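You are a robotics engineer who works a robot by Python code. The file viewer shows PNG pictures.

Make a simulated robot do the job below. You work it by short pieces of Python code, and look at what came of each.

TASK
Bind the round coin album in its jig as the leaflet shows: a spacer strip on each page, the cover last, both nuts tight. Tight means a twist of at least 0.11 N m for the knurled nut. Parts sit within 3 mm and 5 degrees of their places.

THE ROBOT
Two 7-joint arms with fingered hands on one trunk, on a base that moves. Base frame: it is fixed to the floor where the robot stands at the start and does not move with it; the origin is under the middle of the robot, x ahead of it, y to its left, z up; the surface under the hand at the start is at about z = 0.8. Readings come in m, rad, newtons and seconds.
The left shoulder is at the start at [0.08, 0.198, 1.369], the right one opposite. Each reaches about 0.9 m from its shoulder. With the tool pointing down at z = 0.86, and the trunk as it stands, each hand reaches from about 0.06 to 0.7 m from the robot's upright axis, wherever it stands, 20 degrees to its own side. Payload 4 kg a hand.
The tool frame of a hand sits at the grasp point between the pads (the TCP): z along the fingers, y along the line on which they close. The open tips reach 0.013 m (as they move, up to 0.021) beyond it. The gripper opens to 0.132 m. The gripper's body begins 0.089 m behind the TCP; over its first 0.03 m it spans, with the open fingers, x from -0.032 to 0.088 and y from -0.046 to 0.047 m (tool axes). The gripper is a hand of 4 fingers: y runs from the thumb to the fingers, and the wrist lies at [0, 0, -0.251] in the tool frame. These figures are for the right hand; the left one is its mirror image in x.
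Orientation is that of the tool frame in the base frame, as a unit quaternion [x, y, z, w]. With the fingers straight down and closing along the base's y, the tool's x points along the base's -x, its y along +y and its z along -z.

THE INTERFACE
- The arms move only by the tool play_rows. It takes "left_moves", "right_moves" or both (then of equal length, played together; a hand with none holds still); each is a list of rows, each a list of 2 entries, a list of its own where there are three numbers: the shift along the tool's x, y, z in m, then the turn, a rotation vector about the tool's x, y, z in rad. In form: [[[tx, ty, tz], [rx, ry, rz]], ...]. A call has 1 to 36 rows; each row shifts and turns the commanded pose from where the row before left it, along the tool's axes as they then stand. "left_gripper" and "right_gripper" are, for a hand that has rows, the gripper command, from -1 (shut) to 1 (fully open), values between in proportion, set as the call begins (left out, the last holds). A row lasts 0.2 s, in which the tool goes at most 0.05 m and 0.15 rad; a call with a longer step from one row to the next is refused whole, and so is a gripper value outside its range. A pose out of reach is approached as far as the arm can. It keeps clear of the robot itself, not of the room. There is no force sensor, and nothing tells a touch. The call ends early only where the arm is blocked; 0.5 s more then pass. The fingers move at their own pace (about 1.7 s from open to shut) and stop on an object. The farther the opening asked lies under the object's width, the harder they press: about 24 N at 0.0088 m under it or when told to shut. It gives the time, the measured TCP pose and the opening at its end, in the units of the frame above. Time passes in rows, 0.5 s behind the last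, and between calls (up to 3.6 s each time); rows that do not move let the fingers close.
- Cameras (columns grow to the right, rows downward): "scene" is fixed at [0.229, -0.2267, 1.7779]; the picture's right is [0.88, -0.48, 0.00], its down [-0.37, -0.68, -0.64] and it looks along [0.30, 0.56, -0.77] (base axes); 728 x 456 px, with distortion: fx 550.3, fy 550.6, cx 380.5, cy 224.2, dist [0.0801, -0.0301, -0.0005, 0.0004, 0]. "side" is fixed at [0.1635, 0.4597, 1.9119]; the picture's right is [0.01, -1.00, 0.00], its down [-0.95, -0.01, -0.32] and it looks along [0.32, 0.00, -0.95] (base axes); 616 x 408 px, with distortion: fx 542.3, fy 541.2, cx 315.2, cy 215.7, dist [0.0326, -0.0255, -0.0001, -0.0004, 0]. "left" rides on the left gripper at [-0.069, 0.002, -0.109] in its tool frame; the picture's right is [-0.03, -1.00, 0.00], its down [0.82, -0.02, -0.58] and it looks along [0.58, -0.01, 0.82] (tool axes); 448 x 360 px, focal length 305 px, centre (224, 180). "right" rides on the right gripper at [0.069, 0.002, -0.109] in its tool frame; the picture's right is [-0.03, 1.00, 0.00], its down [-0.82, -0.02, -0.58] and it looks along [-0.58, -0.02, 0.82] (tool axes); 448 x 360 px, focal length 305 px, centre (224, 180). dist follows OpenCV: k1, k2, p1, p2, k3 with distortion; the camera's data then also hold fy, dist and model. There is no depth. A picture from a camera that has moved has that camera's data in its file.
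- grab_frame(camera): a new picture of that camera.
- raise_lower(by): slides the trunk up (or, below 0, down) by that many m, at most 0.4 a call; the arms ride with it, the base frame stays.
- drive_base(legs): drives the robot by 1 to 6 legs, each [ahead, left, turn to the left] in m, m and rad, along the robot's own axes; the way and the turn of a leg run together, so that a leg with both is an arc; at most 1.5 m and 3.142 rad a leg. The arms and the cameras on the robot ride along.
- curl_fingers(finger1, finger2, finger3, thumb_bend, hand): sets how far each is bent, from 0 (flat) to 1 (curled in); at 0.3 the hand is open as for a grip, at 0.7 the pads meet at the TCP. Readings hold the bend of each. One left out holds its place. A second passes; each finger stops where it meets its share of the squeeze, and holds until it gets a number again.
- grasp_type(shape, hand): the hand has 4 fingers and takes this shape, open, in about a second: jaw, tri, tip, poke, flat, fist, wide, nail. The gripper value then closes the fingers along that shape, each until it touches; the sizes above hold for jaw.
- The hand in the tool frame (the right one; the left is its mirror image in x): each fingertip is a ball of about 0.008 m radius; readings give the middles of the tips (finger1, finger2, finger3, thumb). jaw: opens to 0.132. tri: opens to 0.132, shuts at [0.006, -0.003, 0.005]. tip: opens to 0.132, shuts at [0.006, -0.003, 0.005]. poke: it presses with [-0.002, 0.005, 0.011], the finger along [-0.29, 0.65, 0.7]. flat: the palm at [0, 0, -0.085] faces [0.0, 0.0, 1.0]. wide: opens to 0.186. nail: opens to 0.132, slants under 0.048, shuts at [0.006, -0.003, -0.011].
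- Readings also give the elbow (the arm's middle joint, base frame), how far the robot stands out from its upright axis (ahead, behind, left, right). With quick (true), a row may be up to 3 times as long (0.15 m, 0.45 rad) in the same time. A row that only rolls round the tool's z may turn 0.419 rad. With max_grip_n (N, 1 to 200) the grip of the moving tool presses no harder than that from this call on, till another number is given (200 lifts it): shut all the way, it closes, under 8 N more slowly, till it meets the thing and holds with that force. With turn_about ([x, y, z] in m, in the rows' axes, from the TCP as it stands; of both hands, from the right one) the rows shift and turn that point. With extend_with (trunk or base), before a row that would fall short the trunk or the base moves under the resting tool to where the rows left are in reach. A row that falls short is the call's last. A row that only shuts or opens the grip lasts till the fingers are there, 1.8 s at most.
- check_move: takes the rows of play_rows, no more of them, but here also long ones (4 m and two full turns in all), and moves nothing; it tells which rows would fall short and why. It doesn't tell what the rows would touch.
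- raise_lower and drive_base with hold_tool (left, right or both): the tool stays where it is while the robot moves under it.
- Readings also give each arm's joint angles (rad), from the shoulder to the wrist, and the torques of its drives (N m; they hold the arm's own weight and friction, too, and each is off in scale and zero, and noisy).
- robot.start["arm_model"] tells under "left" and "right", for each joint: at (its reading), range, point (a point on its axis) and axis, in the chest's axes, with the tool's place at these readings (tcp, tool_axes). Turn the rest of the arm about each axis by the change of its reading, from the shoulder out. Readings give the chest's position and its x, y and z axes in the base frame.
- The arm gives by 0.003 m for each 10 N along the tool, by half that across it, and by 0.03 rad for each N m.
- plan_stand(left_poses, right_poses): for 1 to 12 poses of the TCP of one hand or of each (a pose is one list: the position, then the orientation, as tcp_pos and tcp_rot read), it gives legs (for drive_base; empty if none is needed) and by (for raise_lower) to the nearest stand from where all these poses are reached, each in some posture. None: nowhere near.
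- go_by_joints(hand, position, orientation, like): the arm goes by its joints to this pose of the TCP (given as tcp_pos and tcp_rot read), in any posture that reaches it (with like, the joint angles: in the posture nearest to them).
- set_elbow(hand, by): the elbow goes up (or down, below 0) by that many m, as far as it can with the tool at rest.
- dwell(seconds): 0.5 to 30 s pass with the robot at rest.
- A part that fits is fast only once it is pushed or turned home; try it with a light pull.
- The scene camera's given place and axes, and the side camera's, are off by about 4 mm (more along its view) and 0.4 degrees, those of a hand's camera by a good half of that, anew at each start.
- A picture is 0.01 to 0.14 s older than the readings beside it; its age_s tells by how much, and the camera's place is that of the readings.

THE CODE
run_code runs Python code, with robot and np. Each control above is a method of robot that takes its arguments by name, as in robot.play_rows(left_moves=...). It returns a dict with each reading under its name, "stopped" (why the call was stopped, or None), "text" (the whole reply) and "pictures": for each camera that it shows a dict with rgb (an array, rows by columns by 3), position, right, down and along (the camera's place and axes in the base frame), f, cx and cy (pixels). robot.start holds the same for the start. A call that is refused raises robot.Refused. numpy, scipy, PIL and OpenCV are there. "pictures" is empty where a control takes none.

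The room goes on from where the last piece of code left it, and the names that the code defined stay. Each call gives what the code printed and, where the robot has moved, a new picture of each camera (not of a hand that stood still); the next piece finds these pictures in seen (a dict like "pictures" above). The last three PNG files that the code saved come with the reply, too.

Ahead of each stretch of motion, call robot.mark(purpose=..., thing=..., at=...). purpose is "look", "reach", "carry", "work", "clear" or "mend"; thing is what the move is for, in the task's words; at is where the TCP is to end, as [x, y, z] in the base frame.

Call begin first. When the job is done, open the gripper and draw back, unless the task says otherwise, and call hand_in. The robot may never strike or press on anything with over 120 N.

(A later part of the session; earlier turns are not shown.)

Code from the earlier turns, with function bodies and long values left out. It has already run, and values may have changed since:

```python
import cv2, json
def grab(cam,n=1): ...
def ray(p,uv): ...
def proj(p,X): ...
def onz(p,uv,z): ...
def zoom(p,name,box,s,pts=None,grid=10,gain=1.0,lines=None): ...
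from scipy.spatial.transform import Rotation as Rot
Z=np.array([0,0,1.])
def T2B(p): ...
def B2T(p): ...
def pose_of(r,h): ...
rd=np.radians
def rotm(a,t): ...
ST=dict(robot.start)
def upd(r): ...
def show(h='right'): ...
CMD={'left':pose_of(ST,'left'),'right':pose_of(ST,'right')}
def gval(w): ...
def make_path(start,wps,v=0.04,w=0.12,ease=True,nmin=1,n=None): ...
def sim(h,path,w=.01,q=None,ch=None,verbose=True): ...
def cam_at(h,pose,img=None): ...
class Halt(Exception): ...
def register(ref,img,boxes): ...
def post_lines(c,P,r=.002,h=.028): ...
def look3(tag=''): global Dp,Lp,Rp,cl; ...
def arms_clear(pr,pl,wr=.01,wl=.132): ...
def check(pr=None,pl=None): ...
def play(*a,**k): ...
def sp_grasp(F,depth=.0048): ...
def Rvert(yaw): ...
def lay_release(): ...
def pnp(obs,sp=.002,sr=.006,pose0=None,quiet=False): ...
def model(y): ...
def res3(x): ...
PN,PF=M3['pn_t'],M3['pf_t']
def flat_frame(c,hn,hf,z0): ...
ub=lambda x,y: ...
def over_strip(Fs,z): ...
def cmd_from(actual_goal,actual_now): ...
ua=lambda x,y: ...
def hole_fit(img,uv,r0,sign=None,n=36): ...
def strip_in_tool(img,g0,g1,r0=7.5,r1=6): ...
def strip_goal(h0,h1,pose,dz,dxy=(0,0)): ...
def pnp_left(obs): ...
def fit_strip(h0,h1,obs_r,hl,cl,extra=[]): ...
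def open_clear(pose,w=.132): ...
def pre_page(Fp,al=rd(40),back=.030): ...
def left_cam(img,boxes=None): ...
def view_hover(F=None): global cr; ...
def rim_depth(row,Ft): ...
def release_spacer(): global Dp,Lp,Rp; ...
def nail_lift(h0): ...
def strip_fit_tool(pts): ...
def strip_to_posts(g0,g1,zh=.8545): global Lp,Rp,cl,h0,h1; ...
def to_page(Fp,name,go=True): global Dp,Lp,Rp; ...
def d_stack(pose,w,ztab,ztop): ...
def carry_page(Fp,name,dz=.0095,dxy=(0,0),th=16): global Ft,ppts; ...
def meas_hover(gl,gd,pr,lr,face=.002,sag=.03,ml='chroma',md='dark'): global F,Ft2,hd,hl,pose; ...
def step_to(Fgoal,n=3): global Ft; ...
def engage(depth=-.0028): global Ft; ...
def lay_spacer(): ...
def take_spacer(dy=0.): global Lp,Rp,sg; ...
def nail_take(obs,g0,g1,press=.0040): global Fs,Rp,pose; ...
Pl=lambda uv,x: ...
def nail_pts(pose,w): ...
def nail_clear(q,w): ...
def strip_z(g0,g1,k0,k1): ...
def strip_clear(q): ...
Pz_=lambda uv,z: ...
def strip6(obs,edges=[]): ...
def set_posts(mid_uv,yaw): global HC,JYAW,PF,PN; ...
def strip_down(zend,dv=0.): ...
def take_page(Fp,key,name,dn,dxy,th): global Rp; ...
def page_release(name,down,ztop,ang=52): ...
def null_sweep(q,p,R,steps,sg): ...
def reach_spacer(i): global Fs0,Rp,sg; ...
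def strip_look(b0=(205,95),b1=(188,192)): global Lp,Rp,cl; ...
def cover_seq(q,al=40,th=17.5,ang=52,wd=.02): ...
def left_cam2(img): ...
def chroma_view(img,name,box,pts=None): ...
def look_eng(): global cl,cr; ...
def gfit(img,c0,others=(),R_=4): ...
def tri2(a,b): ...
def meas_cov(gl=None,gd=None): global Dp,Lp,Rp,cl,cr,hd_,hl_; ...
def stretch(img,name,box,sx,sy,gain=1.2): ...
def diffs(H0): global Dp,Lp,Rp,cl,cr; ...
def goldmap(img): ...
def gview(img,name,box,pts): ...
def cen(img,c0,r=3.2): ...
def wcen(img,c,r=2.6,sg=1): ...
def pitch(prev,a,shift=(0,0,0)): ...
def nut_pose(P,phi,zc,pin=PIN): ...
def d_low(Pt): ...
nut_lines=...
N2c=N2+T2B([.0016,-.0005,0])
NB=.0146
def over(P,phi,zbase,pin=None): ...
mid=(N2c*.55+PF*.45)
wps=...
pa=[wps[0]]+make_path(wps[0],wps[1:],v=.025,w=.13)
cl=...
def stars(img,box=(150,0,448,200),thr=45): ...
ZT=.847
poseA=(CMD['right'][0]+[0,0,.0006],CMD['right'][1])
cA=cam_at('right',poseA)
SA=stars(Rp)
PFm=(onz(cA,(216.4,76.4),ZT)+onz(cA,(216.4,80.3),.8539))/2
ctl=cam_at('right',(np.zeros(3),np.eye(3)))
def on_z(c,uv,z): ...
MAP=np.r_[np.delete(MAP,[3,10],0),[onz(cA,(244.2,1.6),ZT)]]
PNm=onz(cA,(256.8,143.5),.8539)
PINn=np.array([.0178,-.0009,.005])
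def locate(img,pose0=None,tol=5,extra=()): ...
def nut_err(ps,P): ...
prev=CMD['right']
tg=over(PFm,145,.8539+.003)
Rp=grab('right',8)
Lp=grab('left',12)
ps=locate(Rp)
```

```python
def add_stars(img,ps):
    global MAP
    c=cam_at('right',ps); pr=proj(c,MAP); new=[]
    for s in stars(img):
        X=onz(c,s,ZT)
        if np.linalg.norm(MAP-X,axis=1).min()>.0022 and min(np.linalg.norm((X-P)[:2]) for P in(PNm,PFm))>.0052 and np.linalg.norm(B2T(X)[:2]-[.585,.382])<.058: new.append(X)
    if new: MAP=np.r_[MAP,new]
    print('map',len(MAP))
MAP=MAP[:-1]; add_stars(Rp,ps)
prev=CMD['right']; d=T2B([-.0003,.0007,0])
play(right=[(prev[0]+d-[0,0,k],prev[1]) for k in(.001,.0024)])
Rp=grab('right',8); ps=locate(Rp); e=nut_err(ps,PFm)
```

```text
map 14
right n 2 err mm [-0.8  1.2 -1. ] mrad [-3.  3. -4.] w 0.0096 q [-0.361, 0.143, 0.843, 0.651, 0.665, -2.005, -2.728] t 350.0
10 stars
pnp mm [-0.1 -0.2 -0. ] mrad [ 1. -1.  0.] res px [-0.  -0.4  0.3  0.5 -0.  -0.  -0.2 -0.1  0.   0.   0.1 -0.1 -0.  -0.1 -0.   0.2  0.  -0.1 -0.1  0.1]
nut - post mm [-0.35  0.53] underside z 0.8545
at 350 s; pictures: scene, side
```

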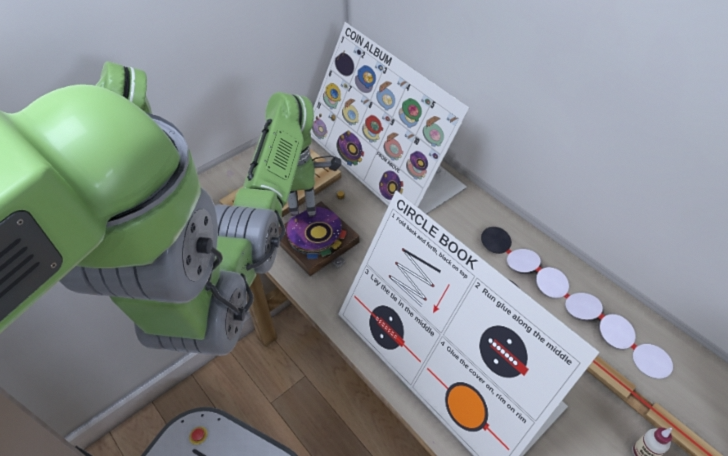

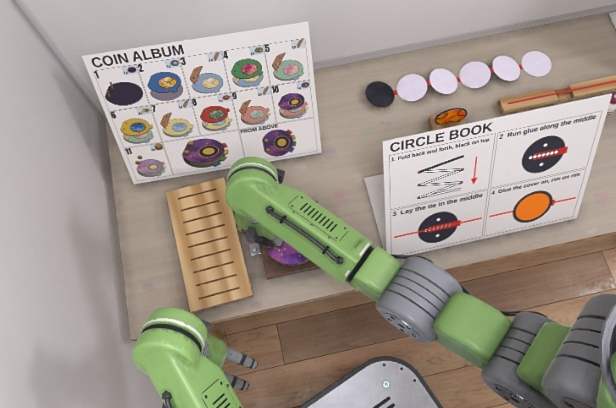

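```python
Rb4=Rp; prev=CMD['right']; d=T2B([.0002,-.0003,0])
play(right=[(prev[0]+d-[0,0,k],prev[1]) for k in(.001,.002,.003)])
def nut_look():
    global Rp,Lp,ps,e
    Rp=grab('right',8); Lp=grab('left',12); ps=locate(Rp); e=nut_err(ps,PFm if POST=='far' else PNm); print('torques',ST['right_joint torques'],ST['right_fingertips'])
    zoom(Rp,'r.png',(180,75,250,150),12,grid=10,gain=1.4); zoom(Lp,'l.png',(180,270,270,350),10,grid=5,gain=1.6)
POST='far'; nut_look(); zoom(Rb4,'r0.png',(180,75,250,150),12,grid=10,gain=1.4)
```

```text
right n 3 err mm [-0.3  0.   0.4] mrad [-3.  3. -4.] w 0.0096 q [-0.361, 0.147, 0.836, 0.649, 0.66, -1.998, -2.733] t 350.6
8 stars
pnp mm [0.1 0.  0.4] mrad [ 1.  0. -0.] res px [-0.  -0.2 -0.  -0.1 -0.  -0.  -0.1  0.1  0.1  0.1  0.1 -0.  -0.   0.2  0.1  0.1]
nut - post mm [-0.02  0.44] underside z 0.8519
torques [0.12, 18.71, 13.87, 10.25, -0.2, 0.02, 0.05] [[0.0178, 0.013, 0.0057], [-0.0179, 0.005, 0.0052], [-0.0186, -0.0048, 0.0038], [0.0178, -0.0148, 0.0043]]
at 351 s; pictures: scene, side, r.png, l.png, r0.png
```

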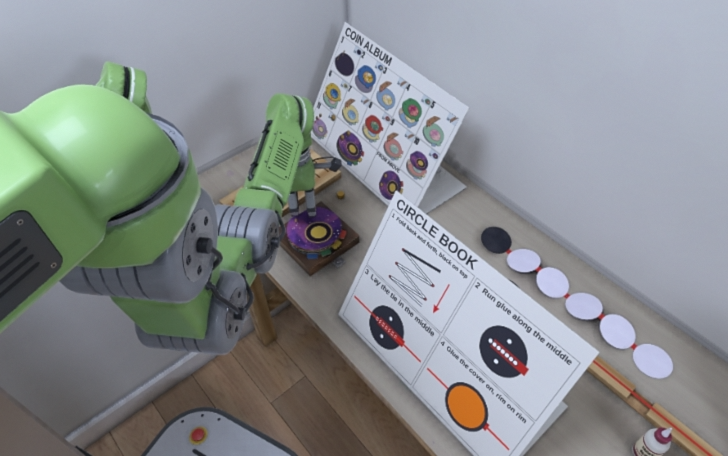

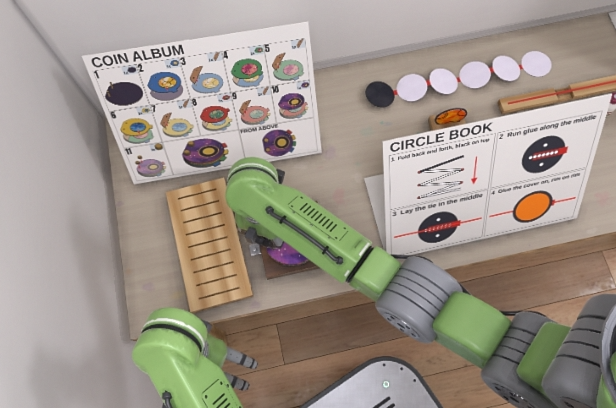

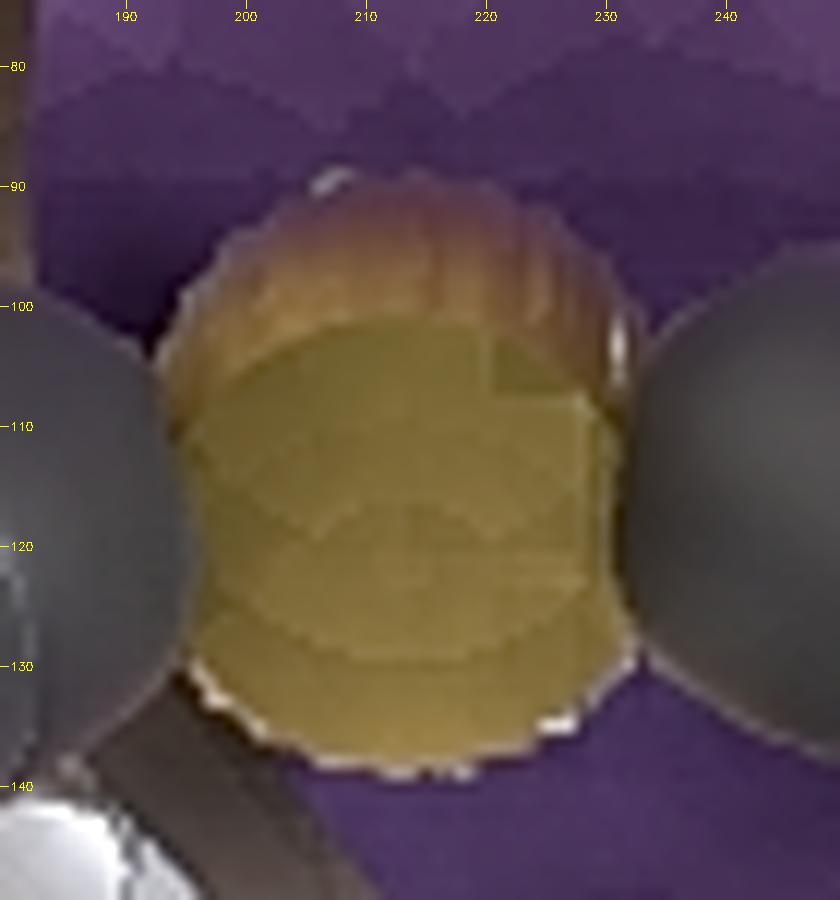

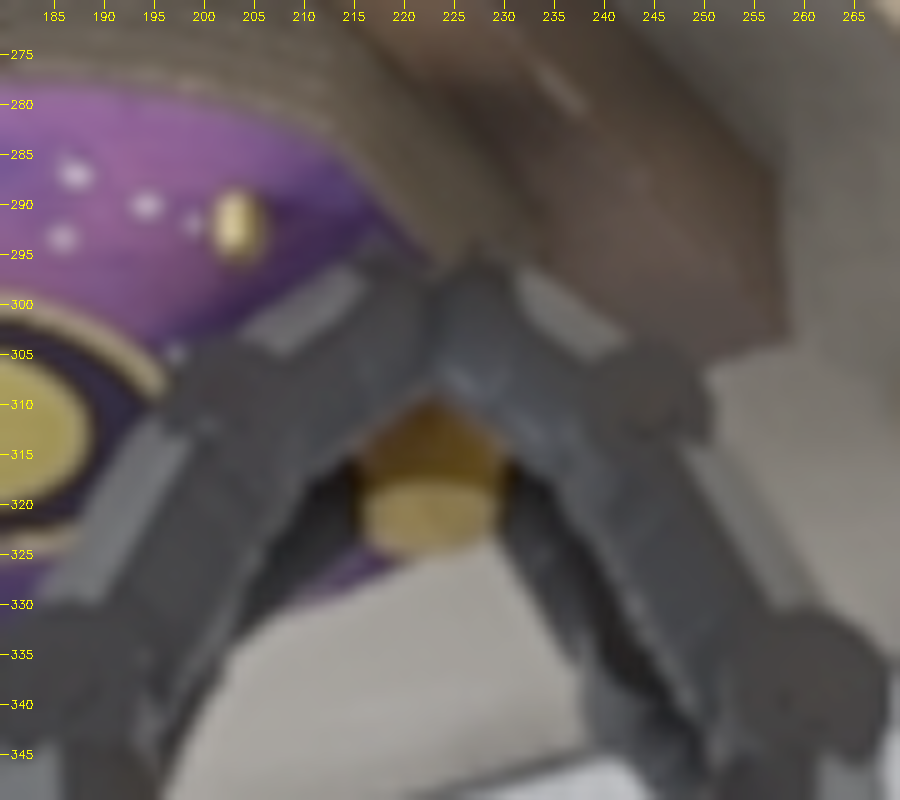

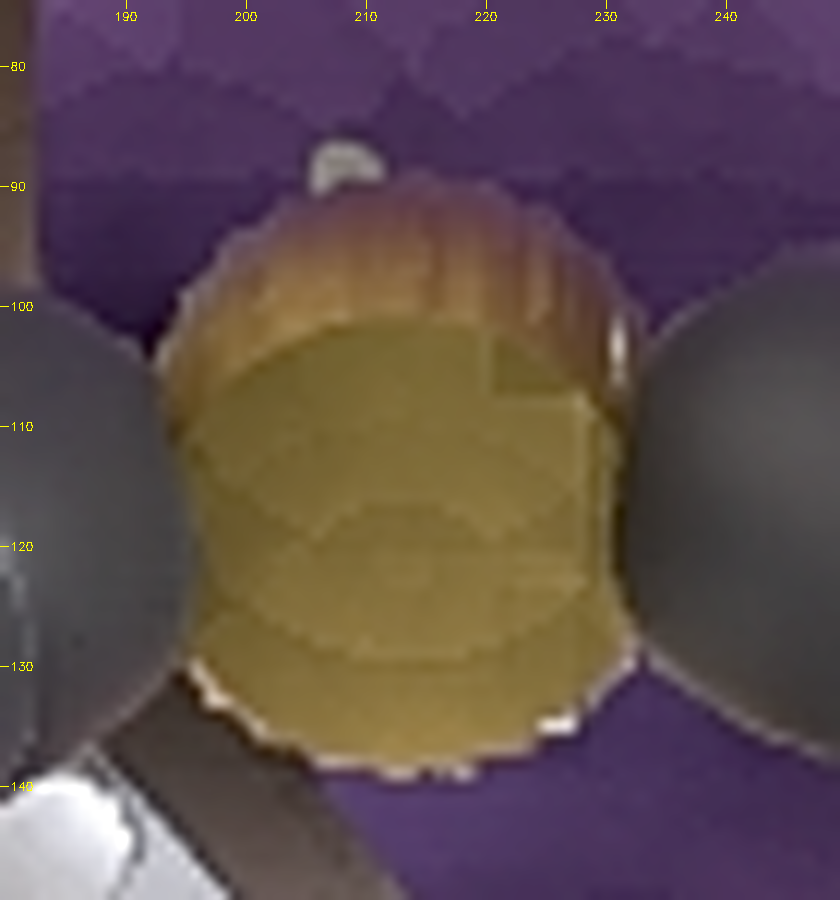

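```python
Rb4=Rp; prev=CMD['right']
play(right=[(prev[0]-[0,0,k],prev[1]) for k in(.001,.002)])
nut_look(); print(np.round(register(Rb4,Rp,[(198,126,230,143),(200,95,228,106)]),2))
```

```text
right n 2 err mm [0.6 0.3 0.8] mrad [-3.  3. -4.] w 0.0096 q [-0.361, 0.15, 0.827, 0.648, 0.656, -1.991, -2.737] t 351.2
9 stars
pnp mm [0.1 0.  0.3] mrad [1. 0. 0.] res px [-0.  -0.2 -0.  -0.1 -0.1 -0.1 -0.1  0.1  0.   0.1 -0.   0.1  0.2  0.   0.  -0.1 -0.   0.2]
nut - post mm [-0.03  0.42] underside z 0.8498
torques [0.37, 18.62, 13.93, 10.22, -0.28, -0.04, 0.02] [[0.0178, 0.013, 0.0057], [-0.0179, 0.005, 0.0052], [-0.0186, -0.0048, 0.0038], [0.0178, -0.0148, 0.0043]]
[[-0.19  0.05  0.22]
 [ 0.01  0.03  0.12]]
at 351 s; pictures: scene, side, r.png, l.png
```

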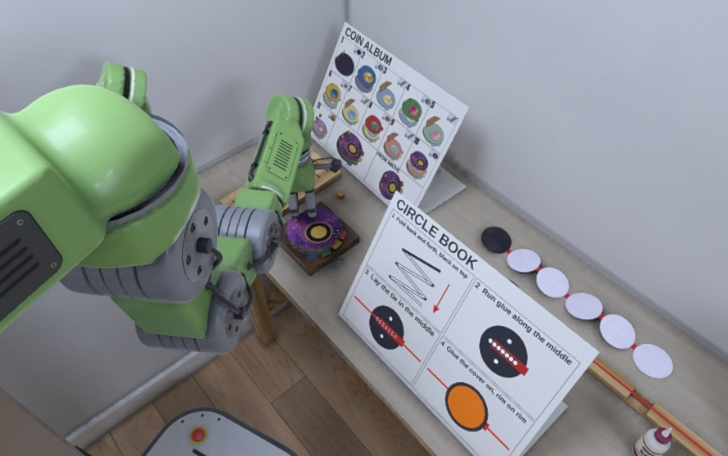

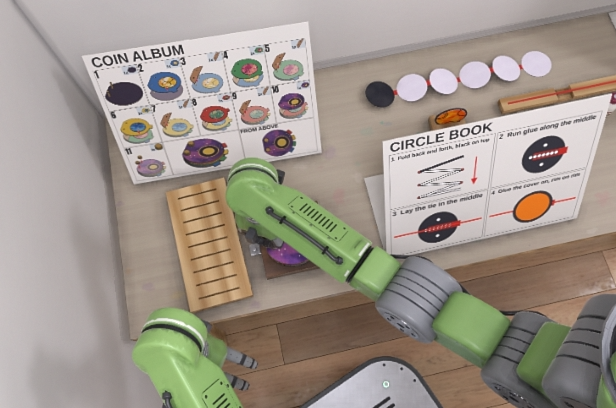

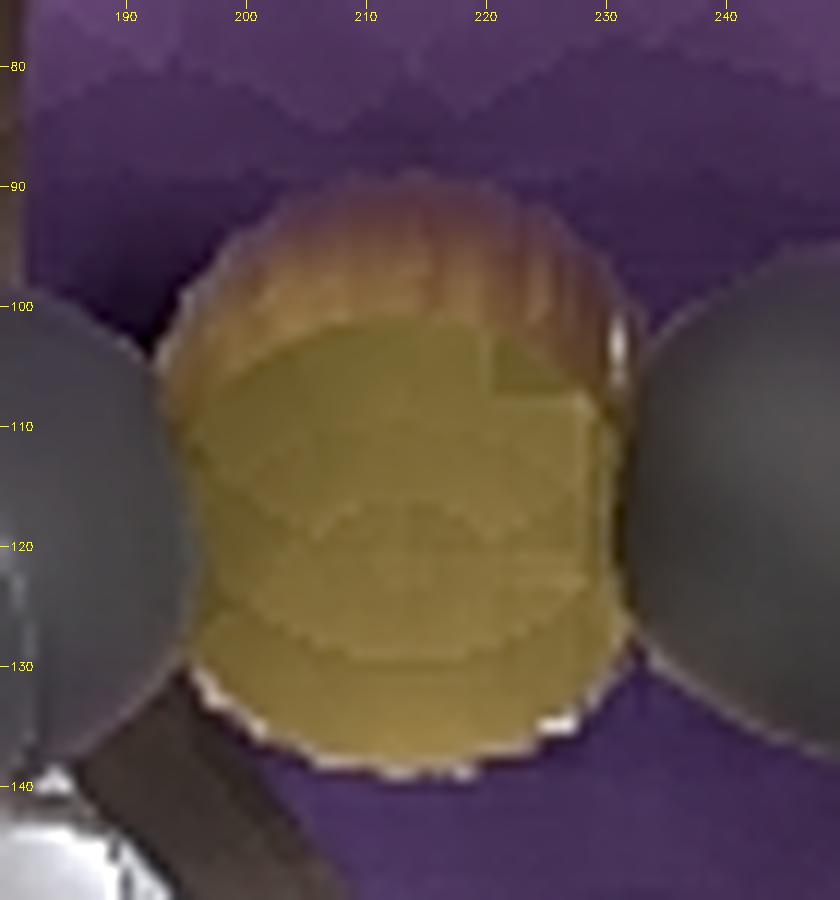

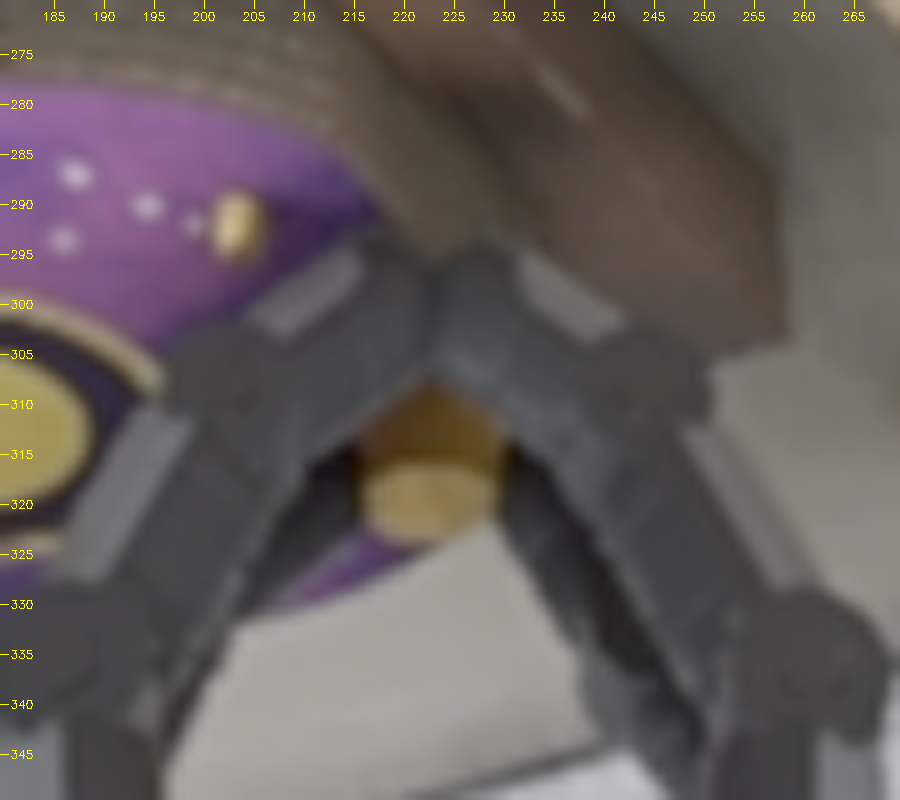

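```python
Rb4=Rp; prev=CMD['right']
play(right=[(prev[0]-[0,0,k],prev[1]) for k in(.001,.002)])
nut_look(); print(np.round(register(Rb4,Rp,[(198,126,230,143),(200,95,228,106)]),2))
```

```text
right n 2 err mm [-0.4  0.6  0.9] mrad [-1.  3. -4.] w 0.0097 q [-0.361, 0.15, 0.824, 0.648, 0.653, -1.984, -2.74] t 351.8
9 stars
pnp mm [-0.1  0.   0.9] mrad [ 1. -0. -2.] res px [ 0.1 -0.2 -0.  -0.1 -0.1  0.  -0.1  0.   0.2  0.  -0.   0.2  0.   0.1  0.1 -0.1 -0.1  0.1]
nut - post mm [-0.26  0.42] underside z 0.8484
torques [-0.3, 17.64, 13.45, 9.49, -0.19, 0.02, 0.06] [[0.0178, 0.013, 0.0057], [-0.0179, 0.005, 0.0052], [-0.0186, -0.0048, 0.0038], [0.0178, -0.0148, 0.0043]]
[[-0.38  0.57  0.49]
 [ 0.12  0.61  0.18]]
at 352 s; pictures: scene, side, r.png, l.png
```

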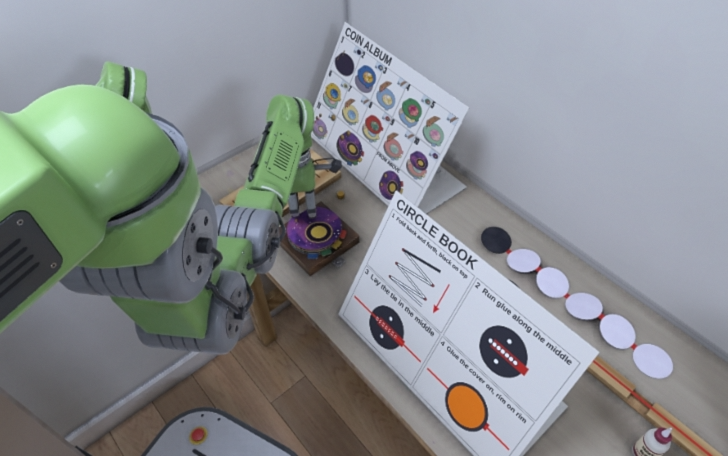

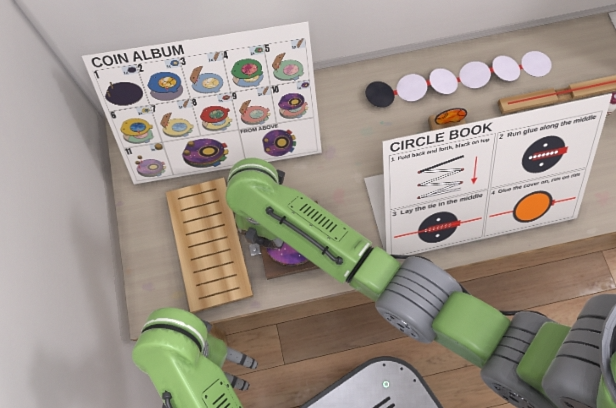

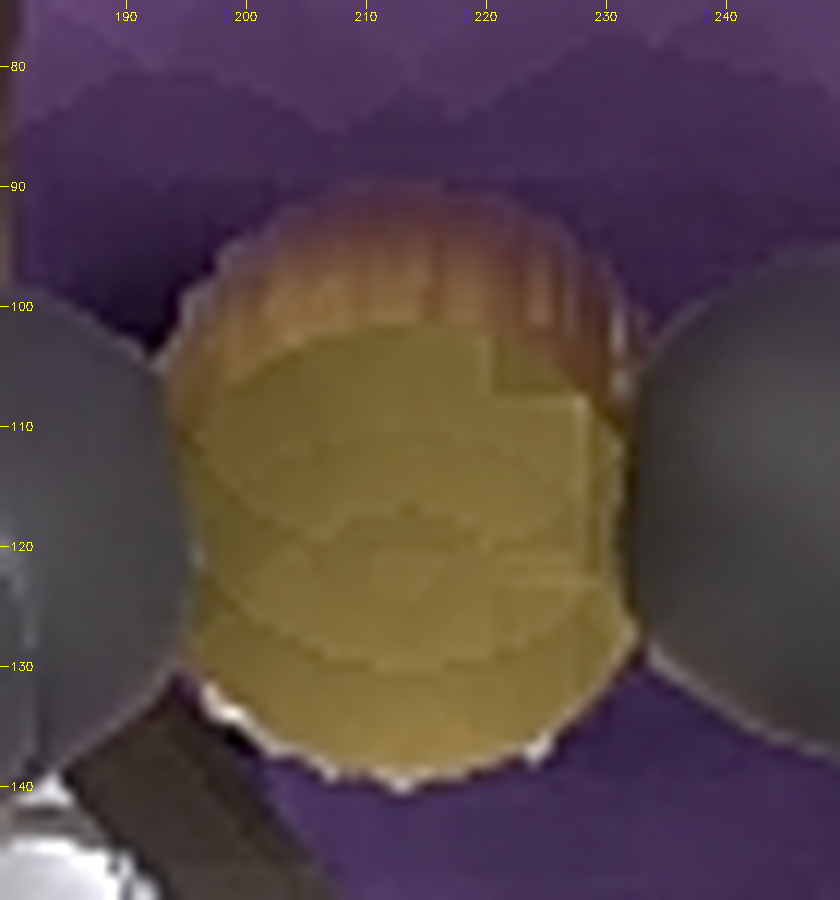

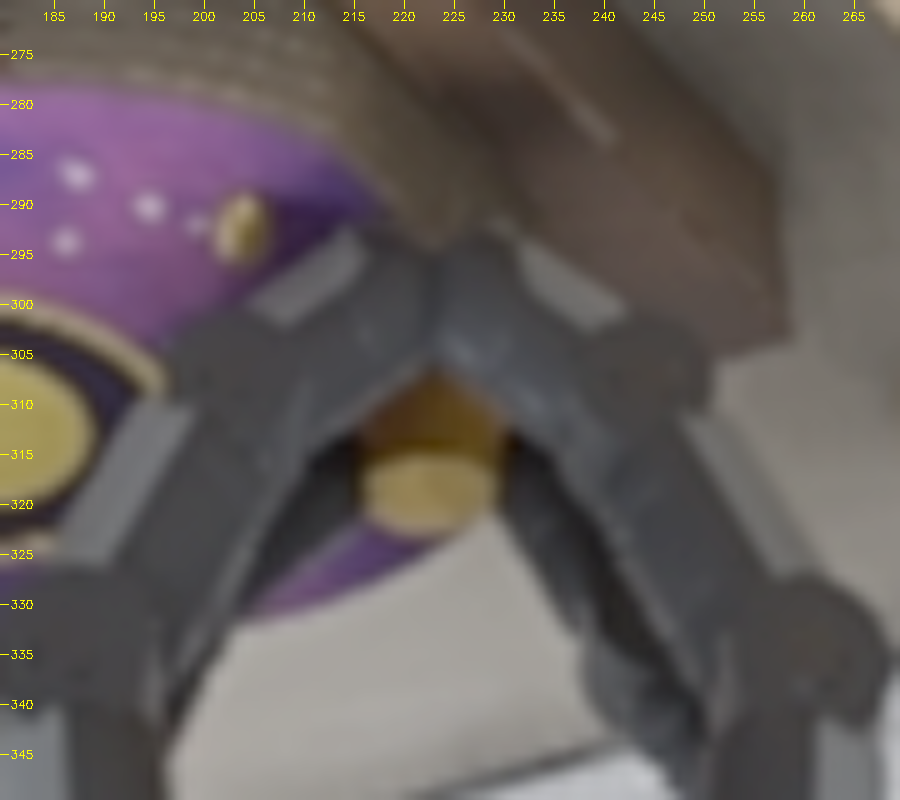

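```python
def phi_of(R): x=B2T(-R[:,0]); return np.degrees(np.arctan2(x[1],x[0]))
def twist(deg,feed=0.,shift=(0,0),step=.146,pin=None):
    p,R=CMD['right']; pin=PINn if pin is None else pin; c=p+R@pin; n=int(np.ceil(abs(rd(deg))/step)); out=[]
    for k in np.arange(1,n+1)/n:
        Rk=rotm(Z,-rd(deg)*k)@R; out.append((c+T2B([shift[0]*k,shift[1]*k,-feed*k])-Rk@pin,Rk))
    return out
def turn_look():
    global Rp,Lp,ps,e,cl
    Rp=grab('right',8); Lp=grab('left',12); cl=left_cam2(Lp); print('phi',round(phi_of(CMD['right'][1])),'torques',ST['right_joint torques'],ST['right_fingertips'])
    try: ps=locate(Rp,tol=7); e=nut_err(ps,PFm if POST=='far' else PNm)
    except Exception as ex: print('no stars',ex)
    zoom(Rp,'r.png',(180,75,250,150),12,grid=10,gain=1.4); zoom(Lp,'l.png',(170,265,270,345),10,grid=5,gain=1.6)
pa=twist(150,.0005); print(len(pa)); sim('right',pa+twist(280)[-17:]); print(arms_clear(twist(280),[CMD['left']],wr=.012))
if check(pa):
    robot.mark(purpose='work',thing='knurled nut',at=pa[-1][0].tolist())
    Rb4=Rp; play(right=pa,rg=-1,max_grip_n=200); turn_look()
```

```text
18
right rows 35 ik err 0.0002 leaflet clr 0.145 q end [-0.32  0.09  1.26  0.05  0.51 -1.69  1.96] qmin [-0.36  0.09  0.81  0.05  0.51 -1.96 -2.61] qmax [-0.29  0.29  1.26  0.61  0.64 -1.69  1.96]
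right rows 34 ik err 0.0002 leaflet clr 0.145 q end [-0.32  0.09  1.26  0.05  0.51 -1.69  1.96] qmin [-0.36  0.09  0.81  0.05  0.51 -1.96 -2.61] qmax [-0.29  0.29  1.26  0.61  0.64 -1.69  1.96]
arm to arm 0.171 left q [-0.04 -0.95  1.6   1.21  2.26  2.36 -0.21]
(np.float64(0.17077119043136704), np.float64(0.1449652921499849))
every row is in reach
right n 18 err mm [0.4 0.7 1.2] mrad [1. 4. 1.] w 0.0099 q [-0.302, 0.227, 0.981, 0.293, 0.571, -1.812, -0.274] t 355.8
reg2 [-0.09 -0.06] 4
phi -5 torques [0.27, 18.46, 13.03, 8.65, -0.01, -0.25, 0.11] [[0.0178, 0.013, 0.0057], [-0.0184, 0.0054, 0.0036], [-0.0186, -0.0048, 0.0038], [0.0181, -0.0139, 0.0042]]
2 stars
pnp mm [ 0.6 -0.7  0.2] mrad [-0.  0.  1.] res px [-0.1  0.3  0.1 -0.3]
nut - post mm [ 0.48 -0.3 ] underside z 0.8472
at 356 s; pictures: scene, right, side, r.png, l.png
```

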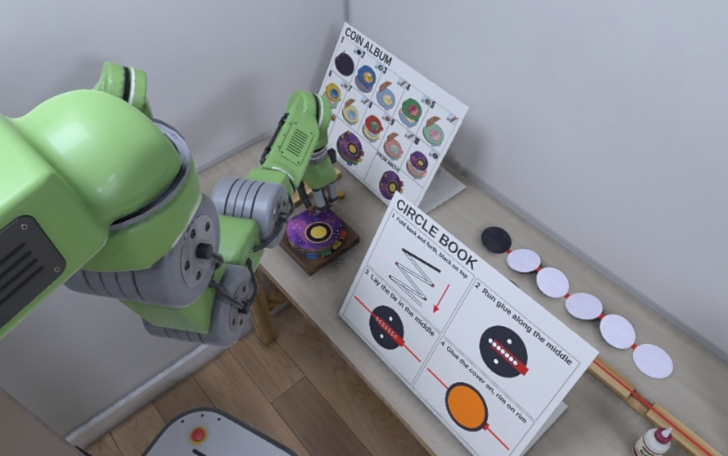

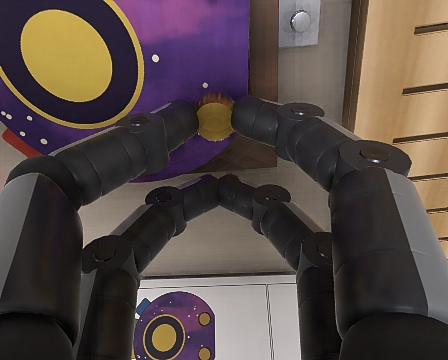

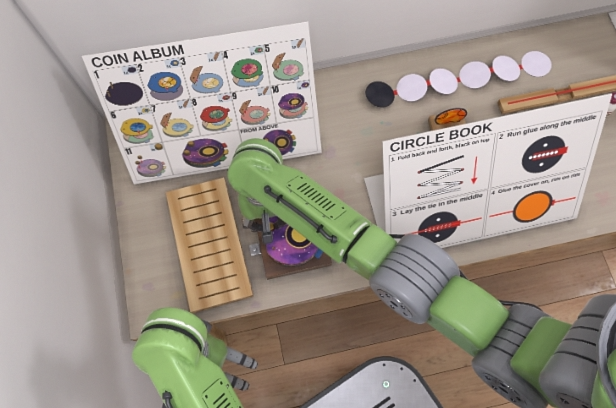

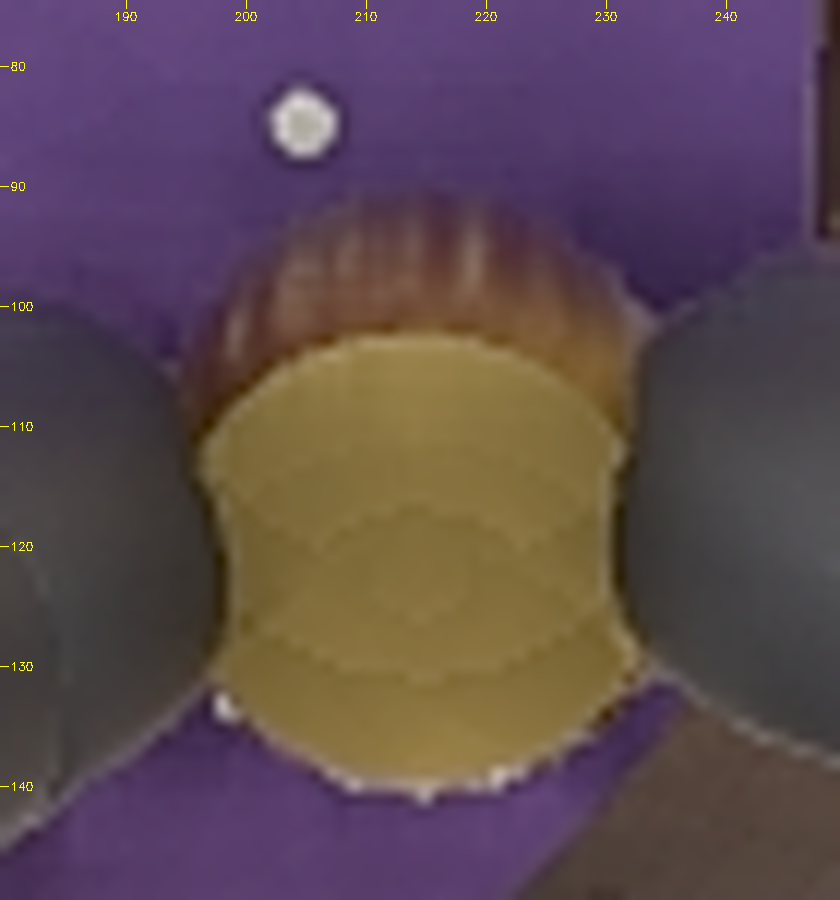

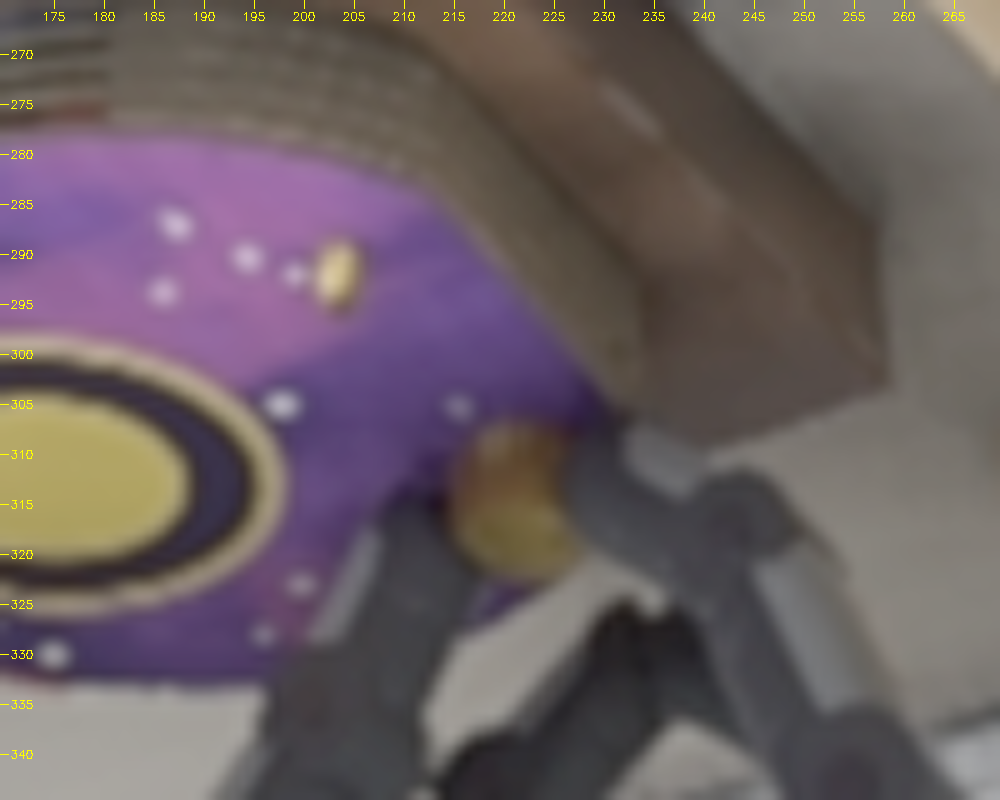

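```python
add_stars(Rp,ps); L150=Lp
pa=twist(130,.0001)
if check(pa):
    Rb4=Rp; play(right=pa); turn_look()
```

```text
map 16
every row is in reach
right n 16 err mm [-0.   0.9  2.1] mrad [-7.  2.  1.] w 0.0098 q [-0.321, 0.037, 1.248, 0.223, 0.572, -1.827, 2.023] t 359.4
reg2 [ 0.02 -0.24] 4
phi -135 torques [-0.46, 17.76, 15.12, 10.37, -0.01, 0.09, 0.07] [[0.0178, 0.013, 0.0057], [-0.0184, 0.0054, 0.0036], [-0.0186, -0.0048, 0.0038], [0.0188, -0.0147, 0.0038]]
5 stars
pnp mm [-0.  -1.1  1.1] mrad [-1. -1.  1.] res px [ 1.  -0.   0.3 -0.2 -0.5  0.  -0.3 -0.2 -0.3  0.4]
nut - post mm [-0.15 -0.66] underside z 0.8480
at 359 s; pictures: scene, right, side, r.png, l.png
```

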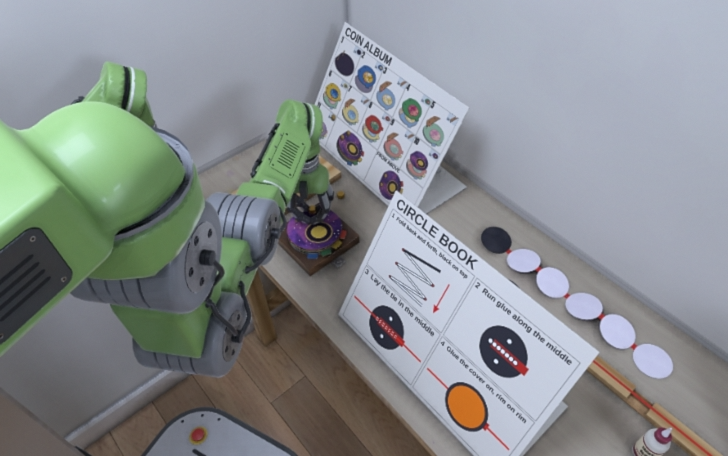

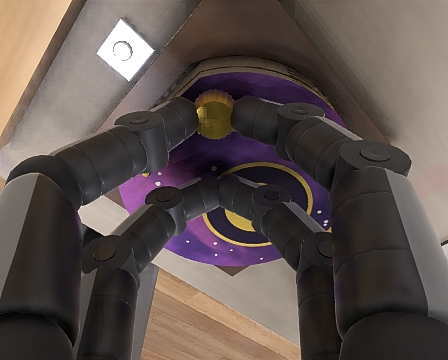

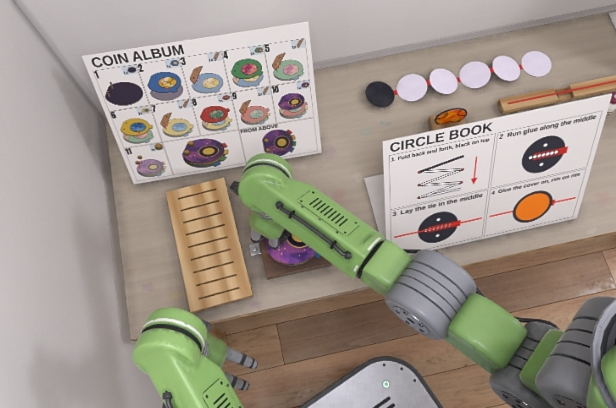

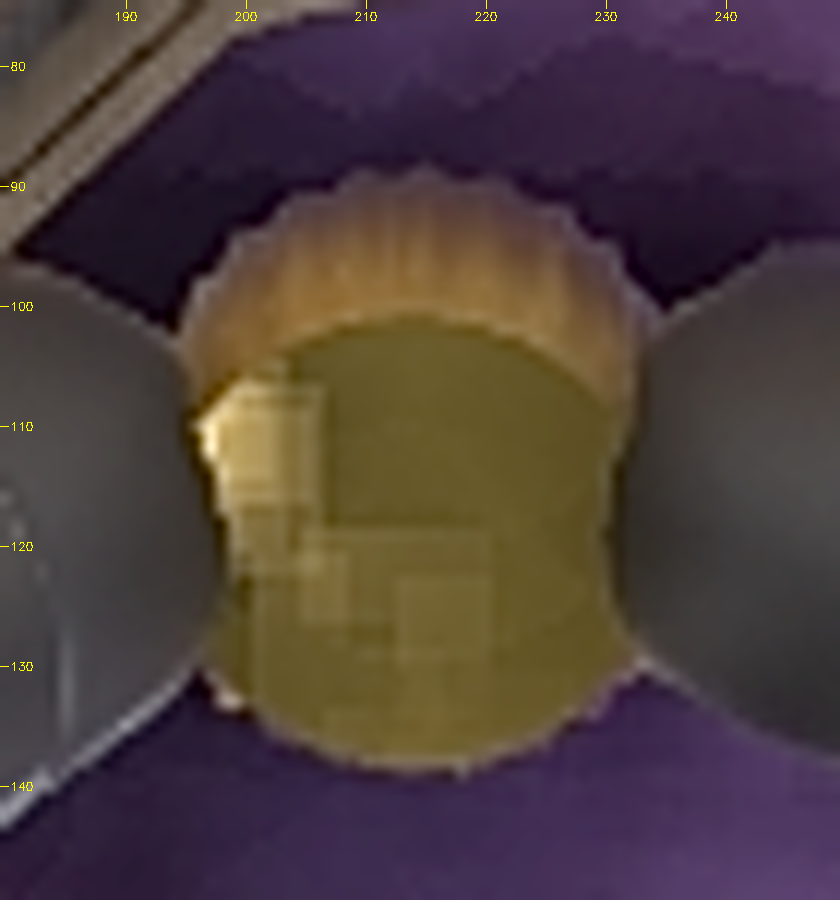

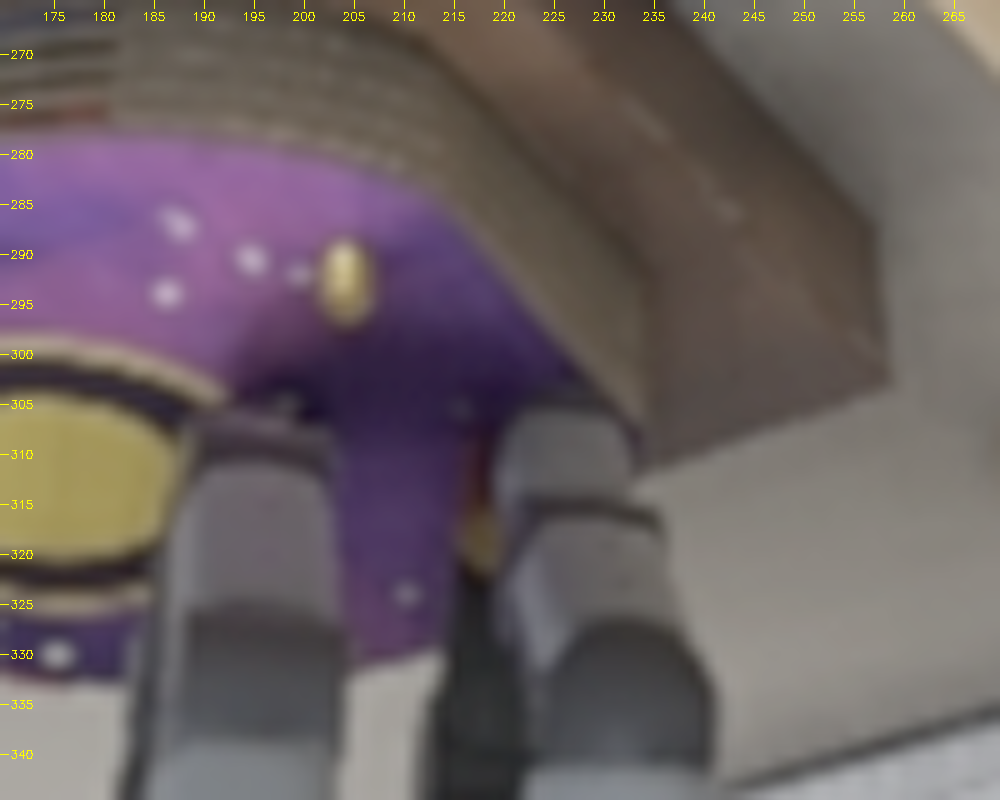

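```python
def roll(deg,pre=(),post=(),step=.30,rg=None,pin=None,**kw):
    "clockwise roll (deg) about the nut's axis; pre and post: rows that only go down by these m"
    pin=np.array(PINn if pin is None else pin); n=int(np.ceil(abs(rd(deg))/step))+1; w=np.ones(n); w[0]=w[-1]=.5; a=rd(deg)*w/w.sum()
    rows=[[[0,0,float(d)],[0,0,0]] for d in pre]+[[[0,0,0],[0,0,float(x)]] for x in a]+[[[0,0,float(d)],[0,0,0]] for d in post]
    if rg is not None: kw['right_gripper']=rg
    r=upd(robot.play_rows(right_moves=rows,turn_about=pin.tolist(),**kw))
    p,R=CMD['right']; c=p+R@pin+R[:,2]*(sum(pre)+sum(post)); R2=R@rotm(np.array([0,0,1.]),rd(deg)); CMD['right']=(c-R2@pin,R2)
    pm,Rm=pose_of(ST,'right'); print('rows',len(rows),'err mm',np.round(B2T(pm-CMD['right'][0])*1e3,1),'mrad',np.round(B2T(Rot.from_matrix(Rm@R2.T).as_rotvec())*1e3),'w',ST['right_grip_width'],'q',ST['right_joint angles'],'t',ST['time'])
    if r['stopped'] or 'out of reach' in r['text']: CMD['right']=(pm,Rm); raise Halt(r['stopped'] or 'short')
    return r
if check(twist(-258)):
    robot.mark(purpose='work',thing='knurled nut',at=twist(-258)[-1][0].tolist())
    try:
        roll(-258,pre=(0,-.0015),rg=gval(.027),max_grip_n=200); turn_look()
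    except robot.Refused as ex: print('refused',ex)
```

```text
every row is in reach
refused row 4 steps farther than a row can; nothing moved
at 359 s; pictures: scene, side
```

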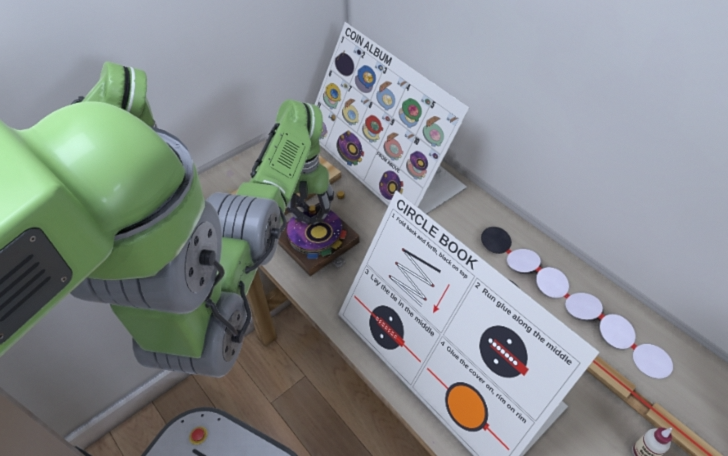

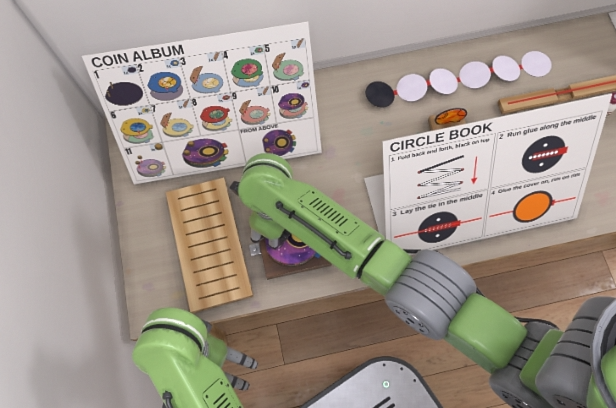

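```python
def wind_back(deg,lift=.0015,low=0.,shift=(0,0),w=.027):
    p,R=CMD['right']; tw=twist(-deg,shift=shift,step=.149); n=len(tw)
    zz=np.r_[np.full(n-2,lift),lift*.5-low*.5,-low]
    pa=[(p,R),(p+[0,0,lift],R)]+[(a+[0,0,z],b) for (a,b),z in zip(tw,zz)]
    if check(pa): play(right=pa,rg=gval(w),max_grip_n=200)
wind_back(258,low=.0002); turn_look()
```

```text
every row is in reach
right n 33 err mm [-0.8  0.7  1.9] mrad [ 0.  7. -3.] w 0.0274 q [-0.361, 0.202, 0.749, 0.735, 0.71, -2.082, -2.306] t 367.2
reg2 [-0.04  0.04] 2
phi 123 torques [-0.29, 19.16, 13.86, 9.07, -0.06, -0.08, 0.14] [[0.018, 0.0219, 0.0065], [-0.017, 0.0212, 0.0056], [-0.0179, -0.0219, 0.0054], [0.0193, -0.0217, 0.0048]]
5 stars
pnp mm [-0.1  1.2  0.6] mrad [ 1. -0.  3.] res px [-0.1  0.4 -0.  -0.7 -0.  -0.4 -0.2  0.6  0.2  0.1]
nut - post mm [-0.19  1.61] underside z 0.8473
at 367 s; pictures: scene, right, side, r.png, l.png
```

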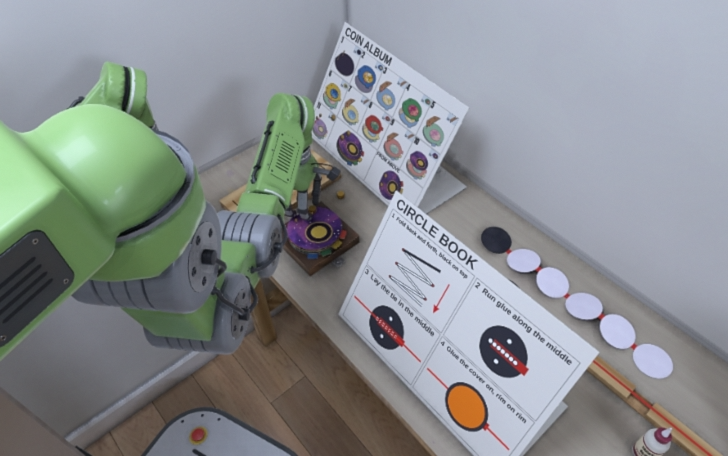

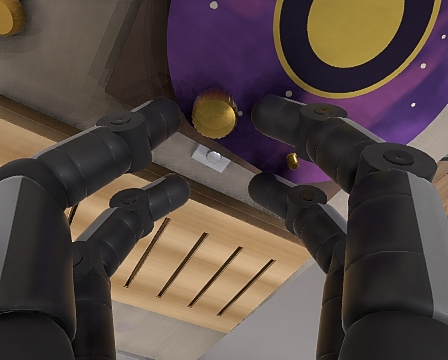

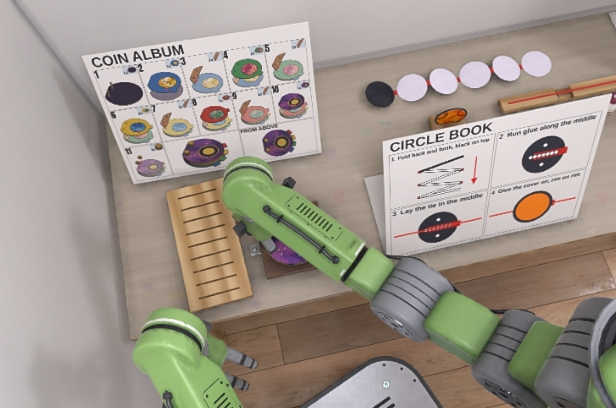

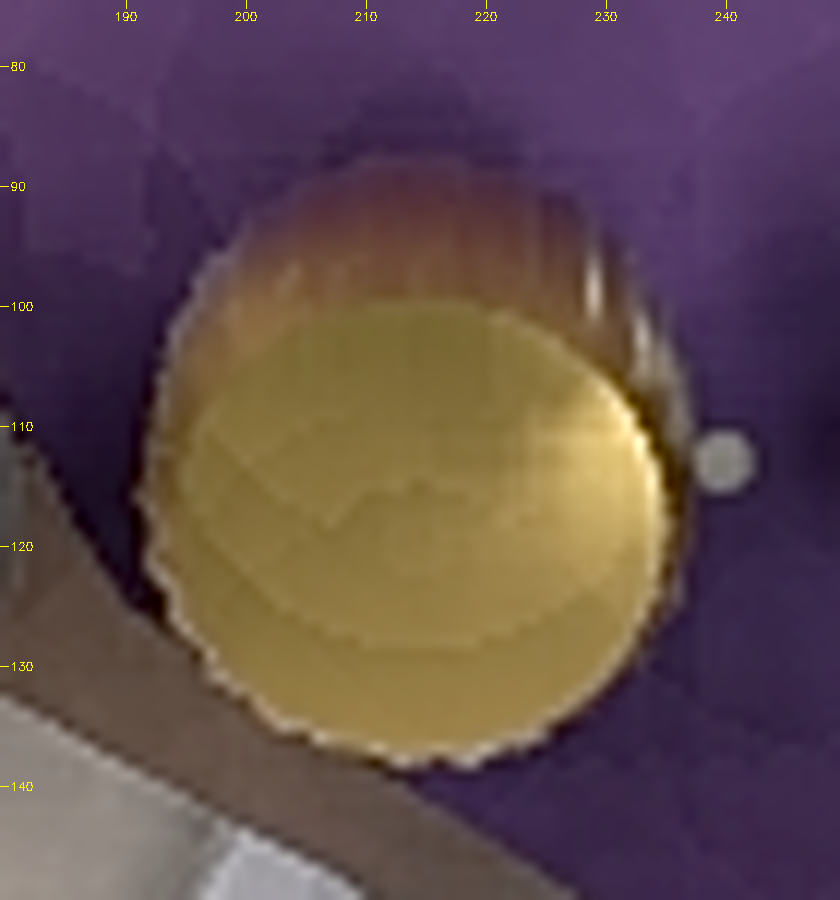

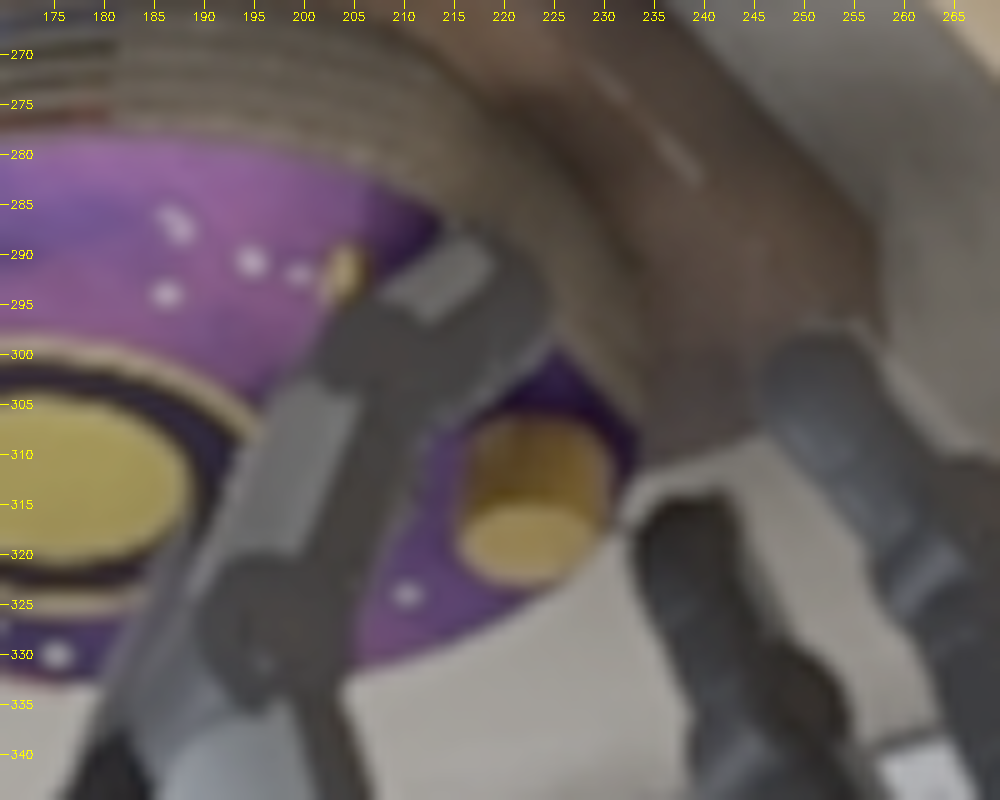

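```python
Ln1=grab('left',30); Rn1=grab('right',12); ps1=ps
prev=CMD['right']; tg=(prev[0]+T2B([.0002,-.0008,0]),prev[1])
play(right=[tg]*4,rg=-1,max_grip_n=200); turn_look(); Lg1=Lp; Rg1=Rp
```

```text
right n 4 err mm [ 0.5 -0.4  0.8] mrad [ 0.  7. -5.] w 0.0101 q [-0.358, 0.197, 0.752, 0.737, 0.712, -2.084, -2.304] t 368.9
reg2 [-0.07 -0.09] 3
phi 123 torques [-0.04, 19.19, 14.38, 10.63, 0.0, 0.01, 0.01] [[0.0181, 0.0127, 0.0041], [-0.0178, 0.0046, 0.0048], [-0.0178, -0.0044, 0.0038], [0.0188, -0.0135, 0.004]]
5 stars
pnp mm [ 0.6 -0.4 -0.1] mrad [ 0.  1. -8.] res px [-0.1  0.1 -0.  -0.2 -0.  -0.1 -0.3  0.9  0.4 -0.6]
nut - post mm [ 0.62 -0.83] underside z 0.8466
at 369 s; pictures: scene, right, side, r.png, l.png
```

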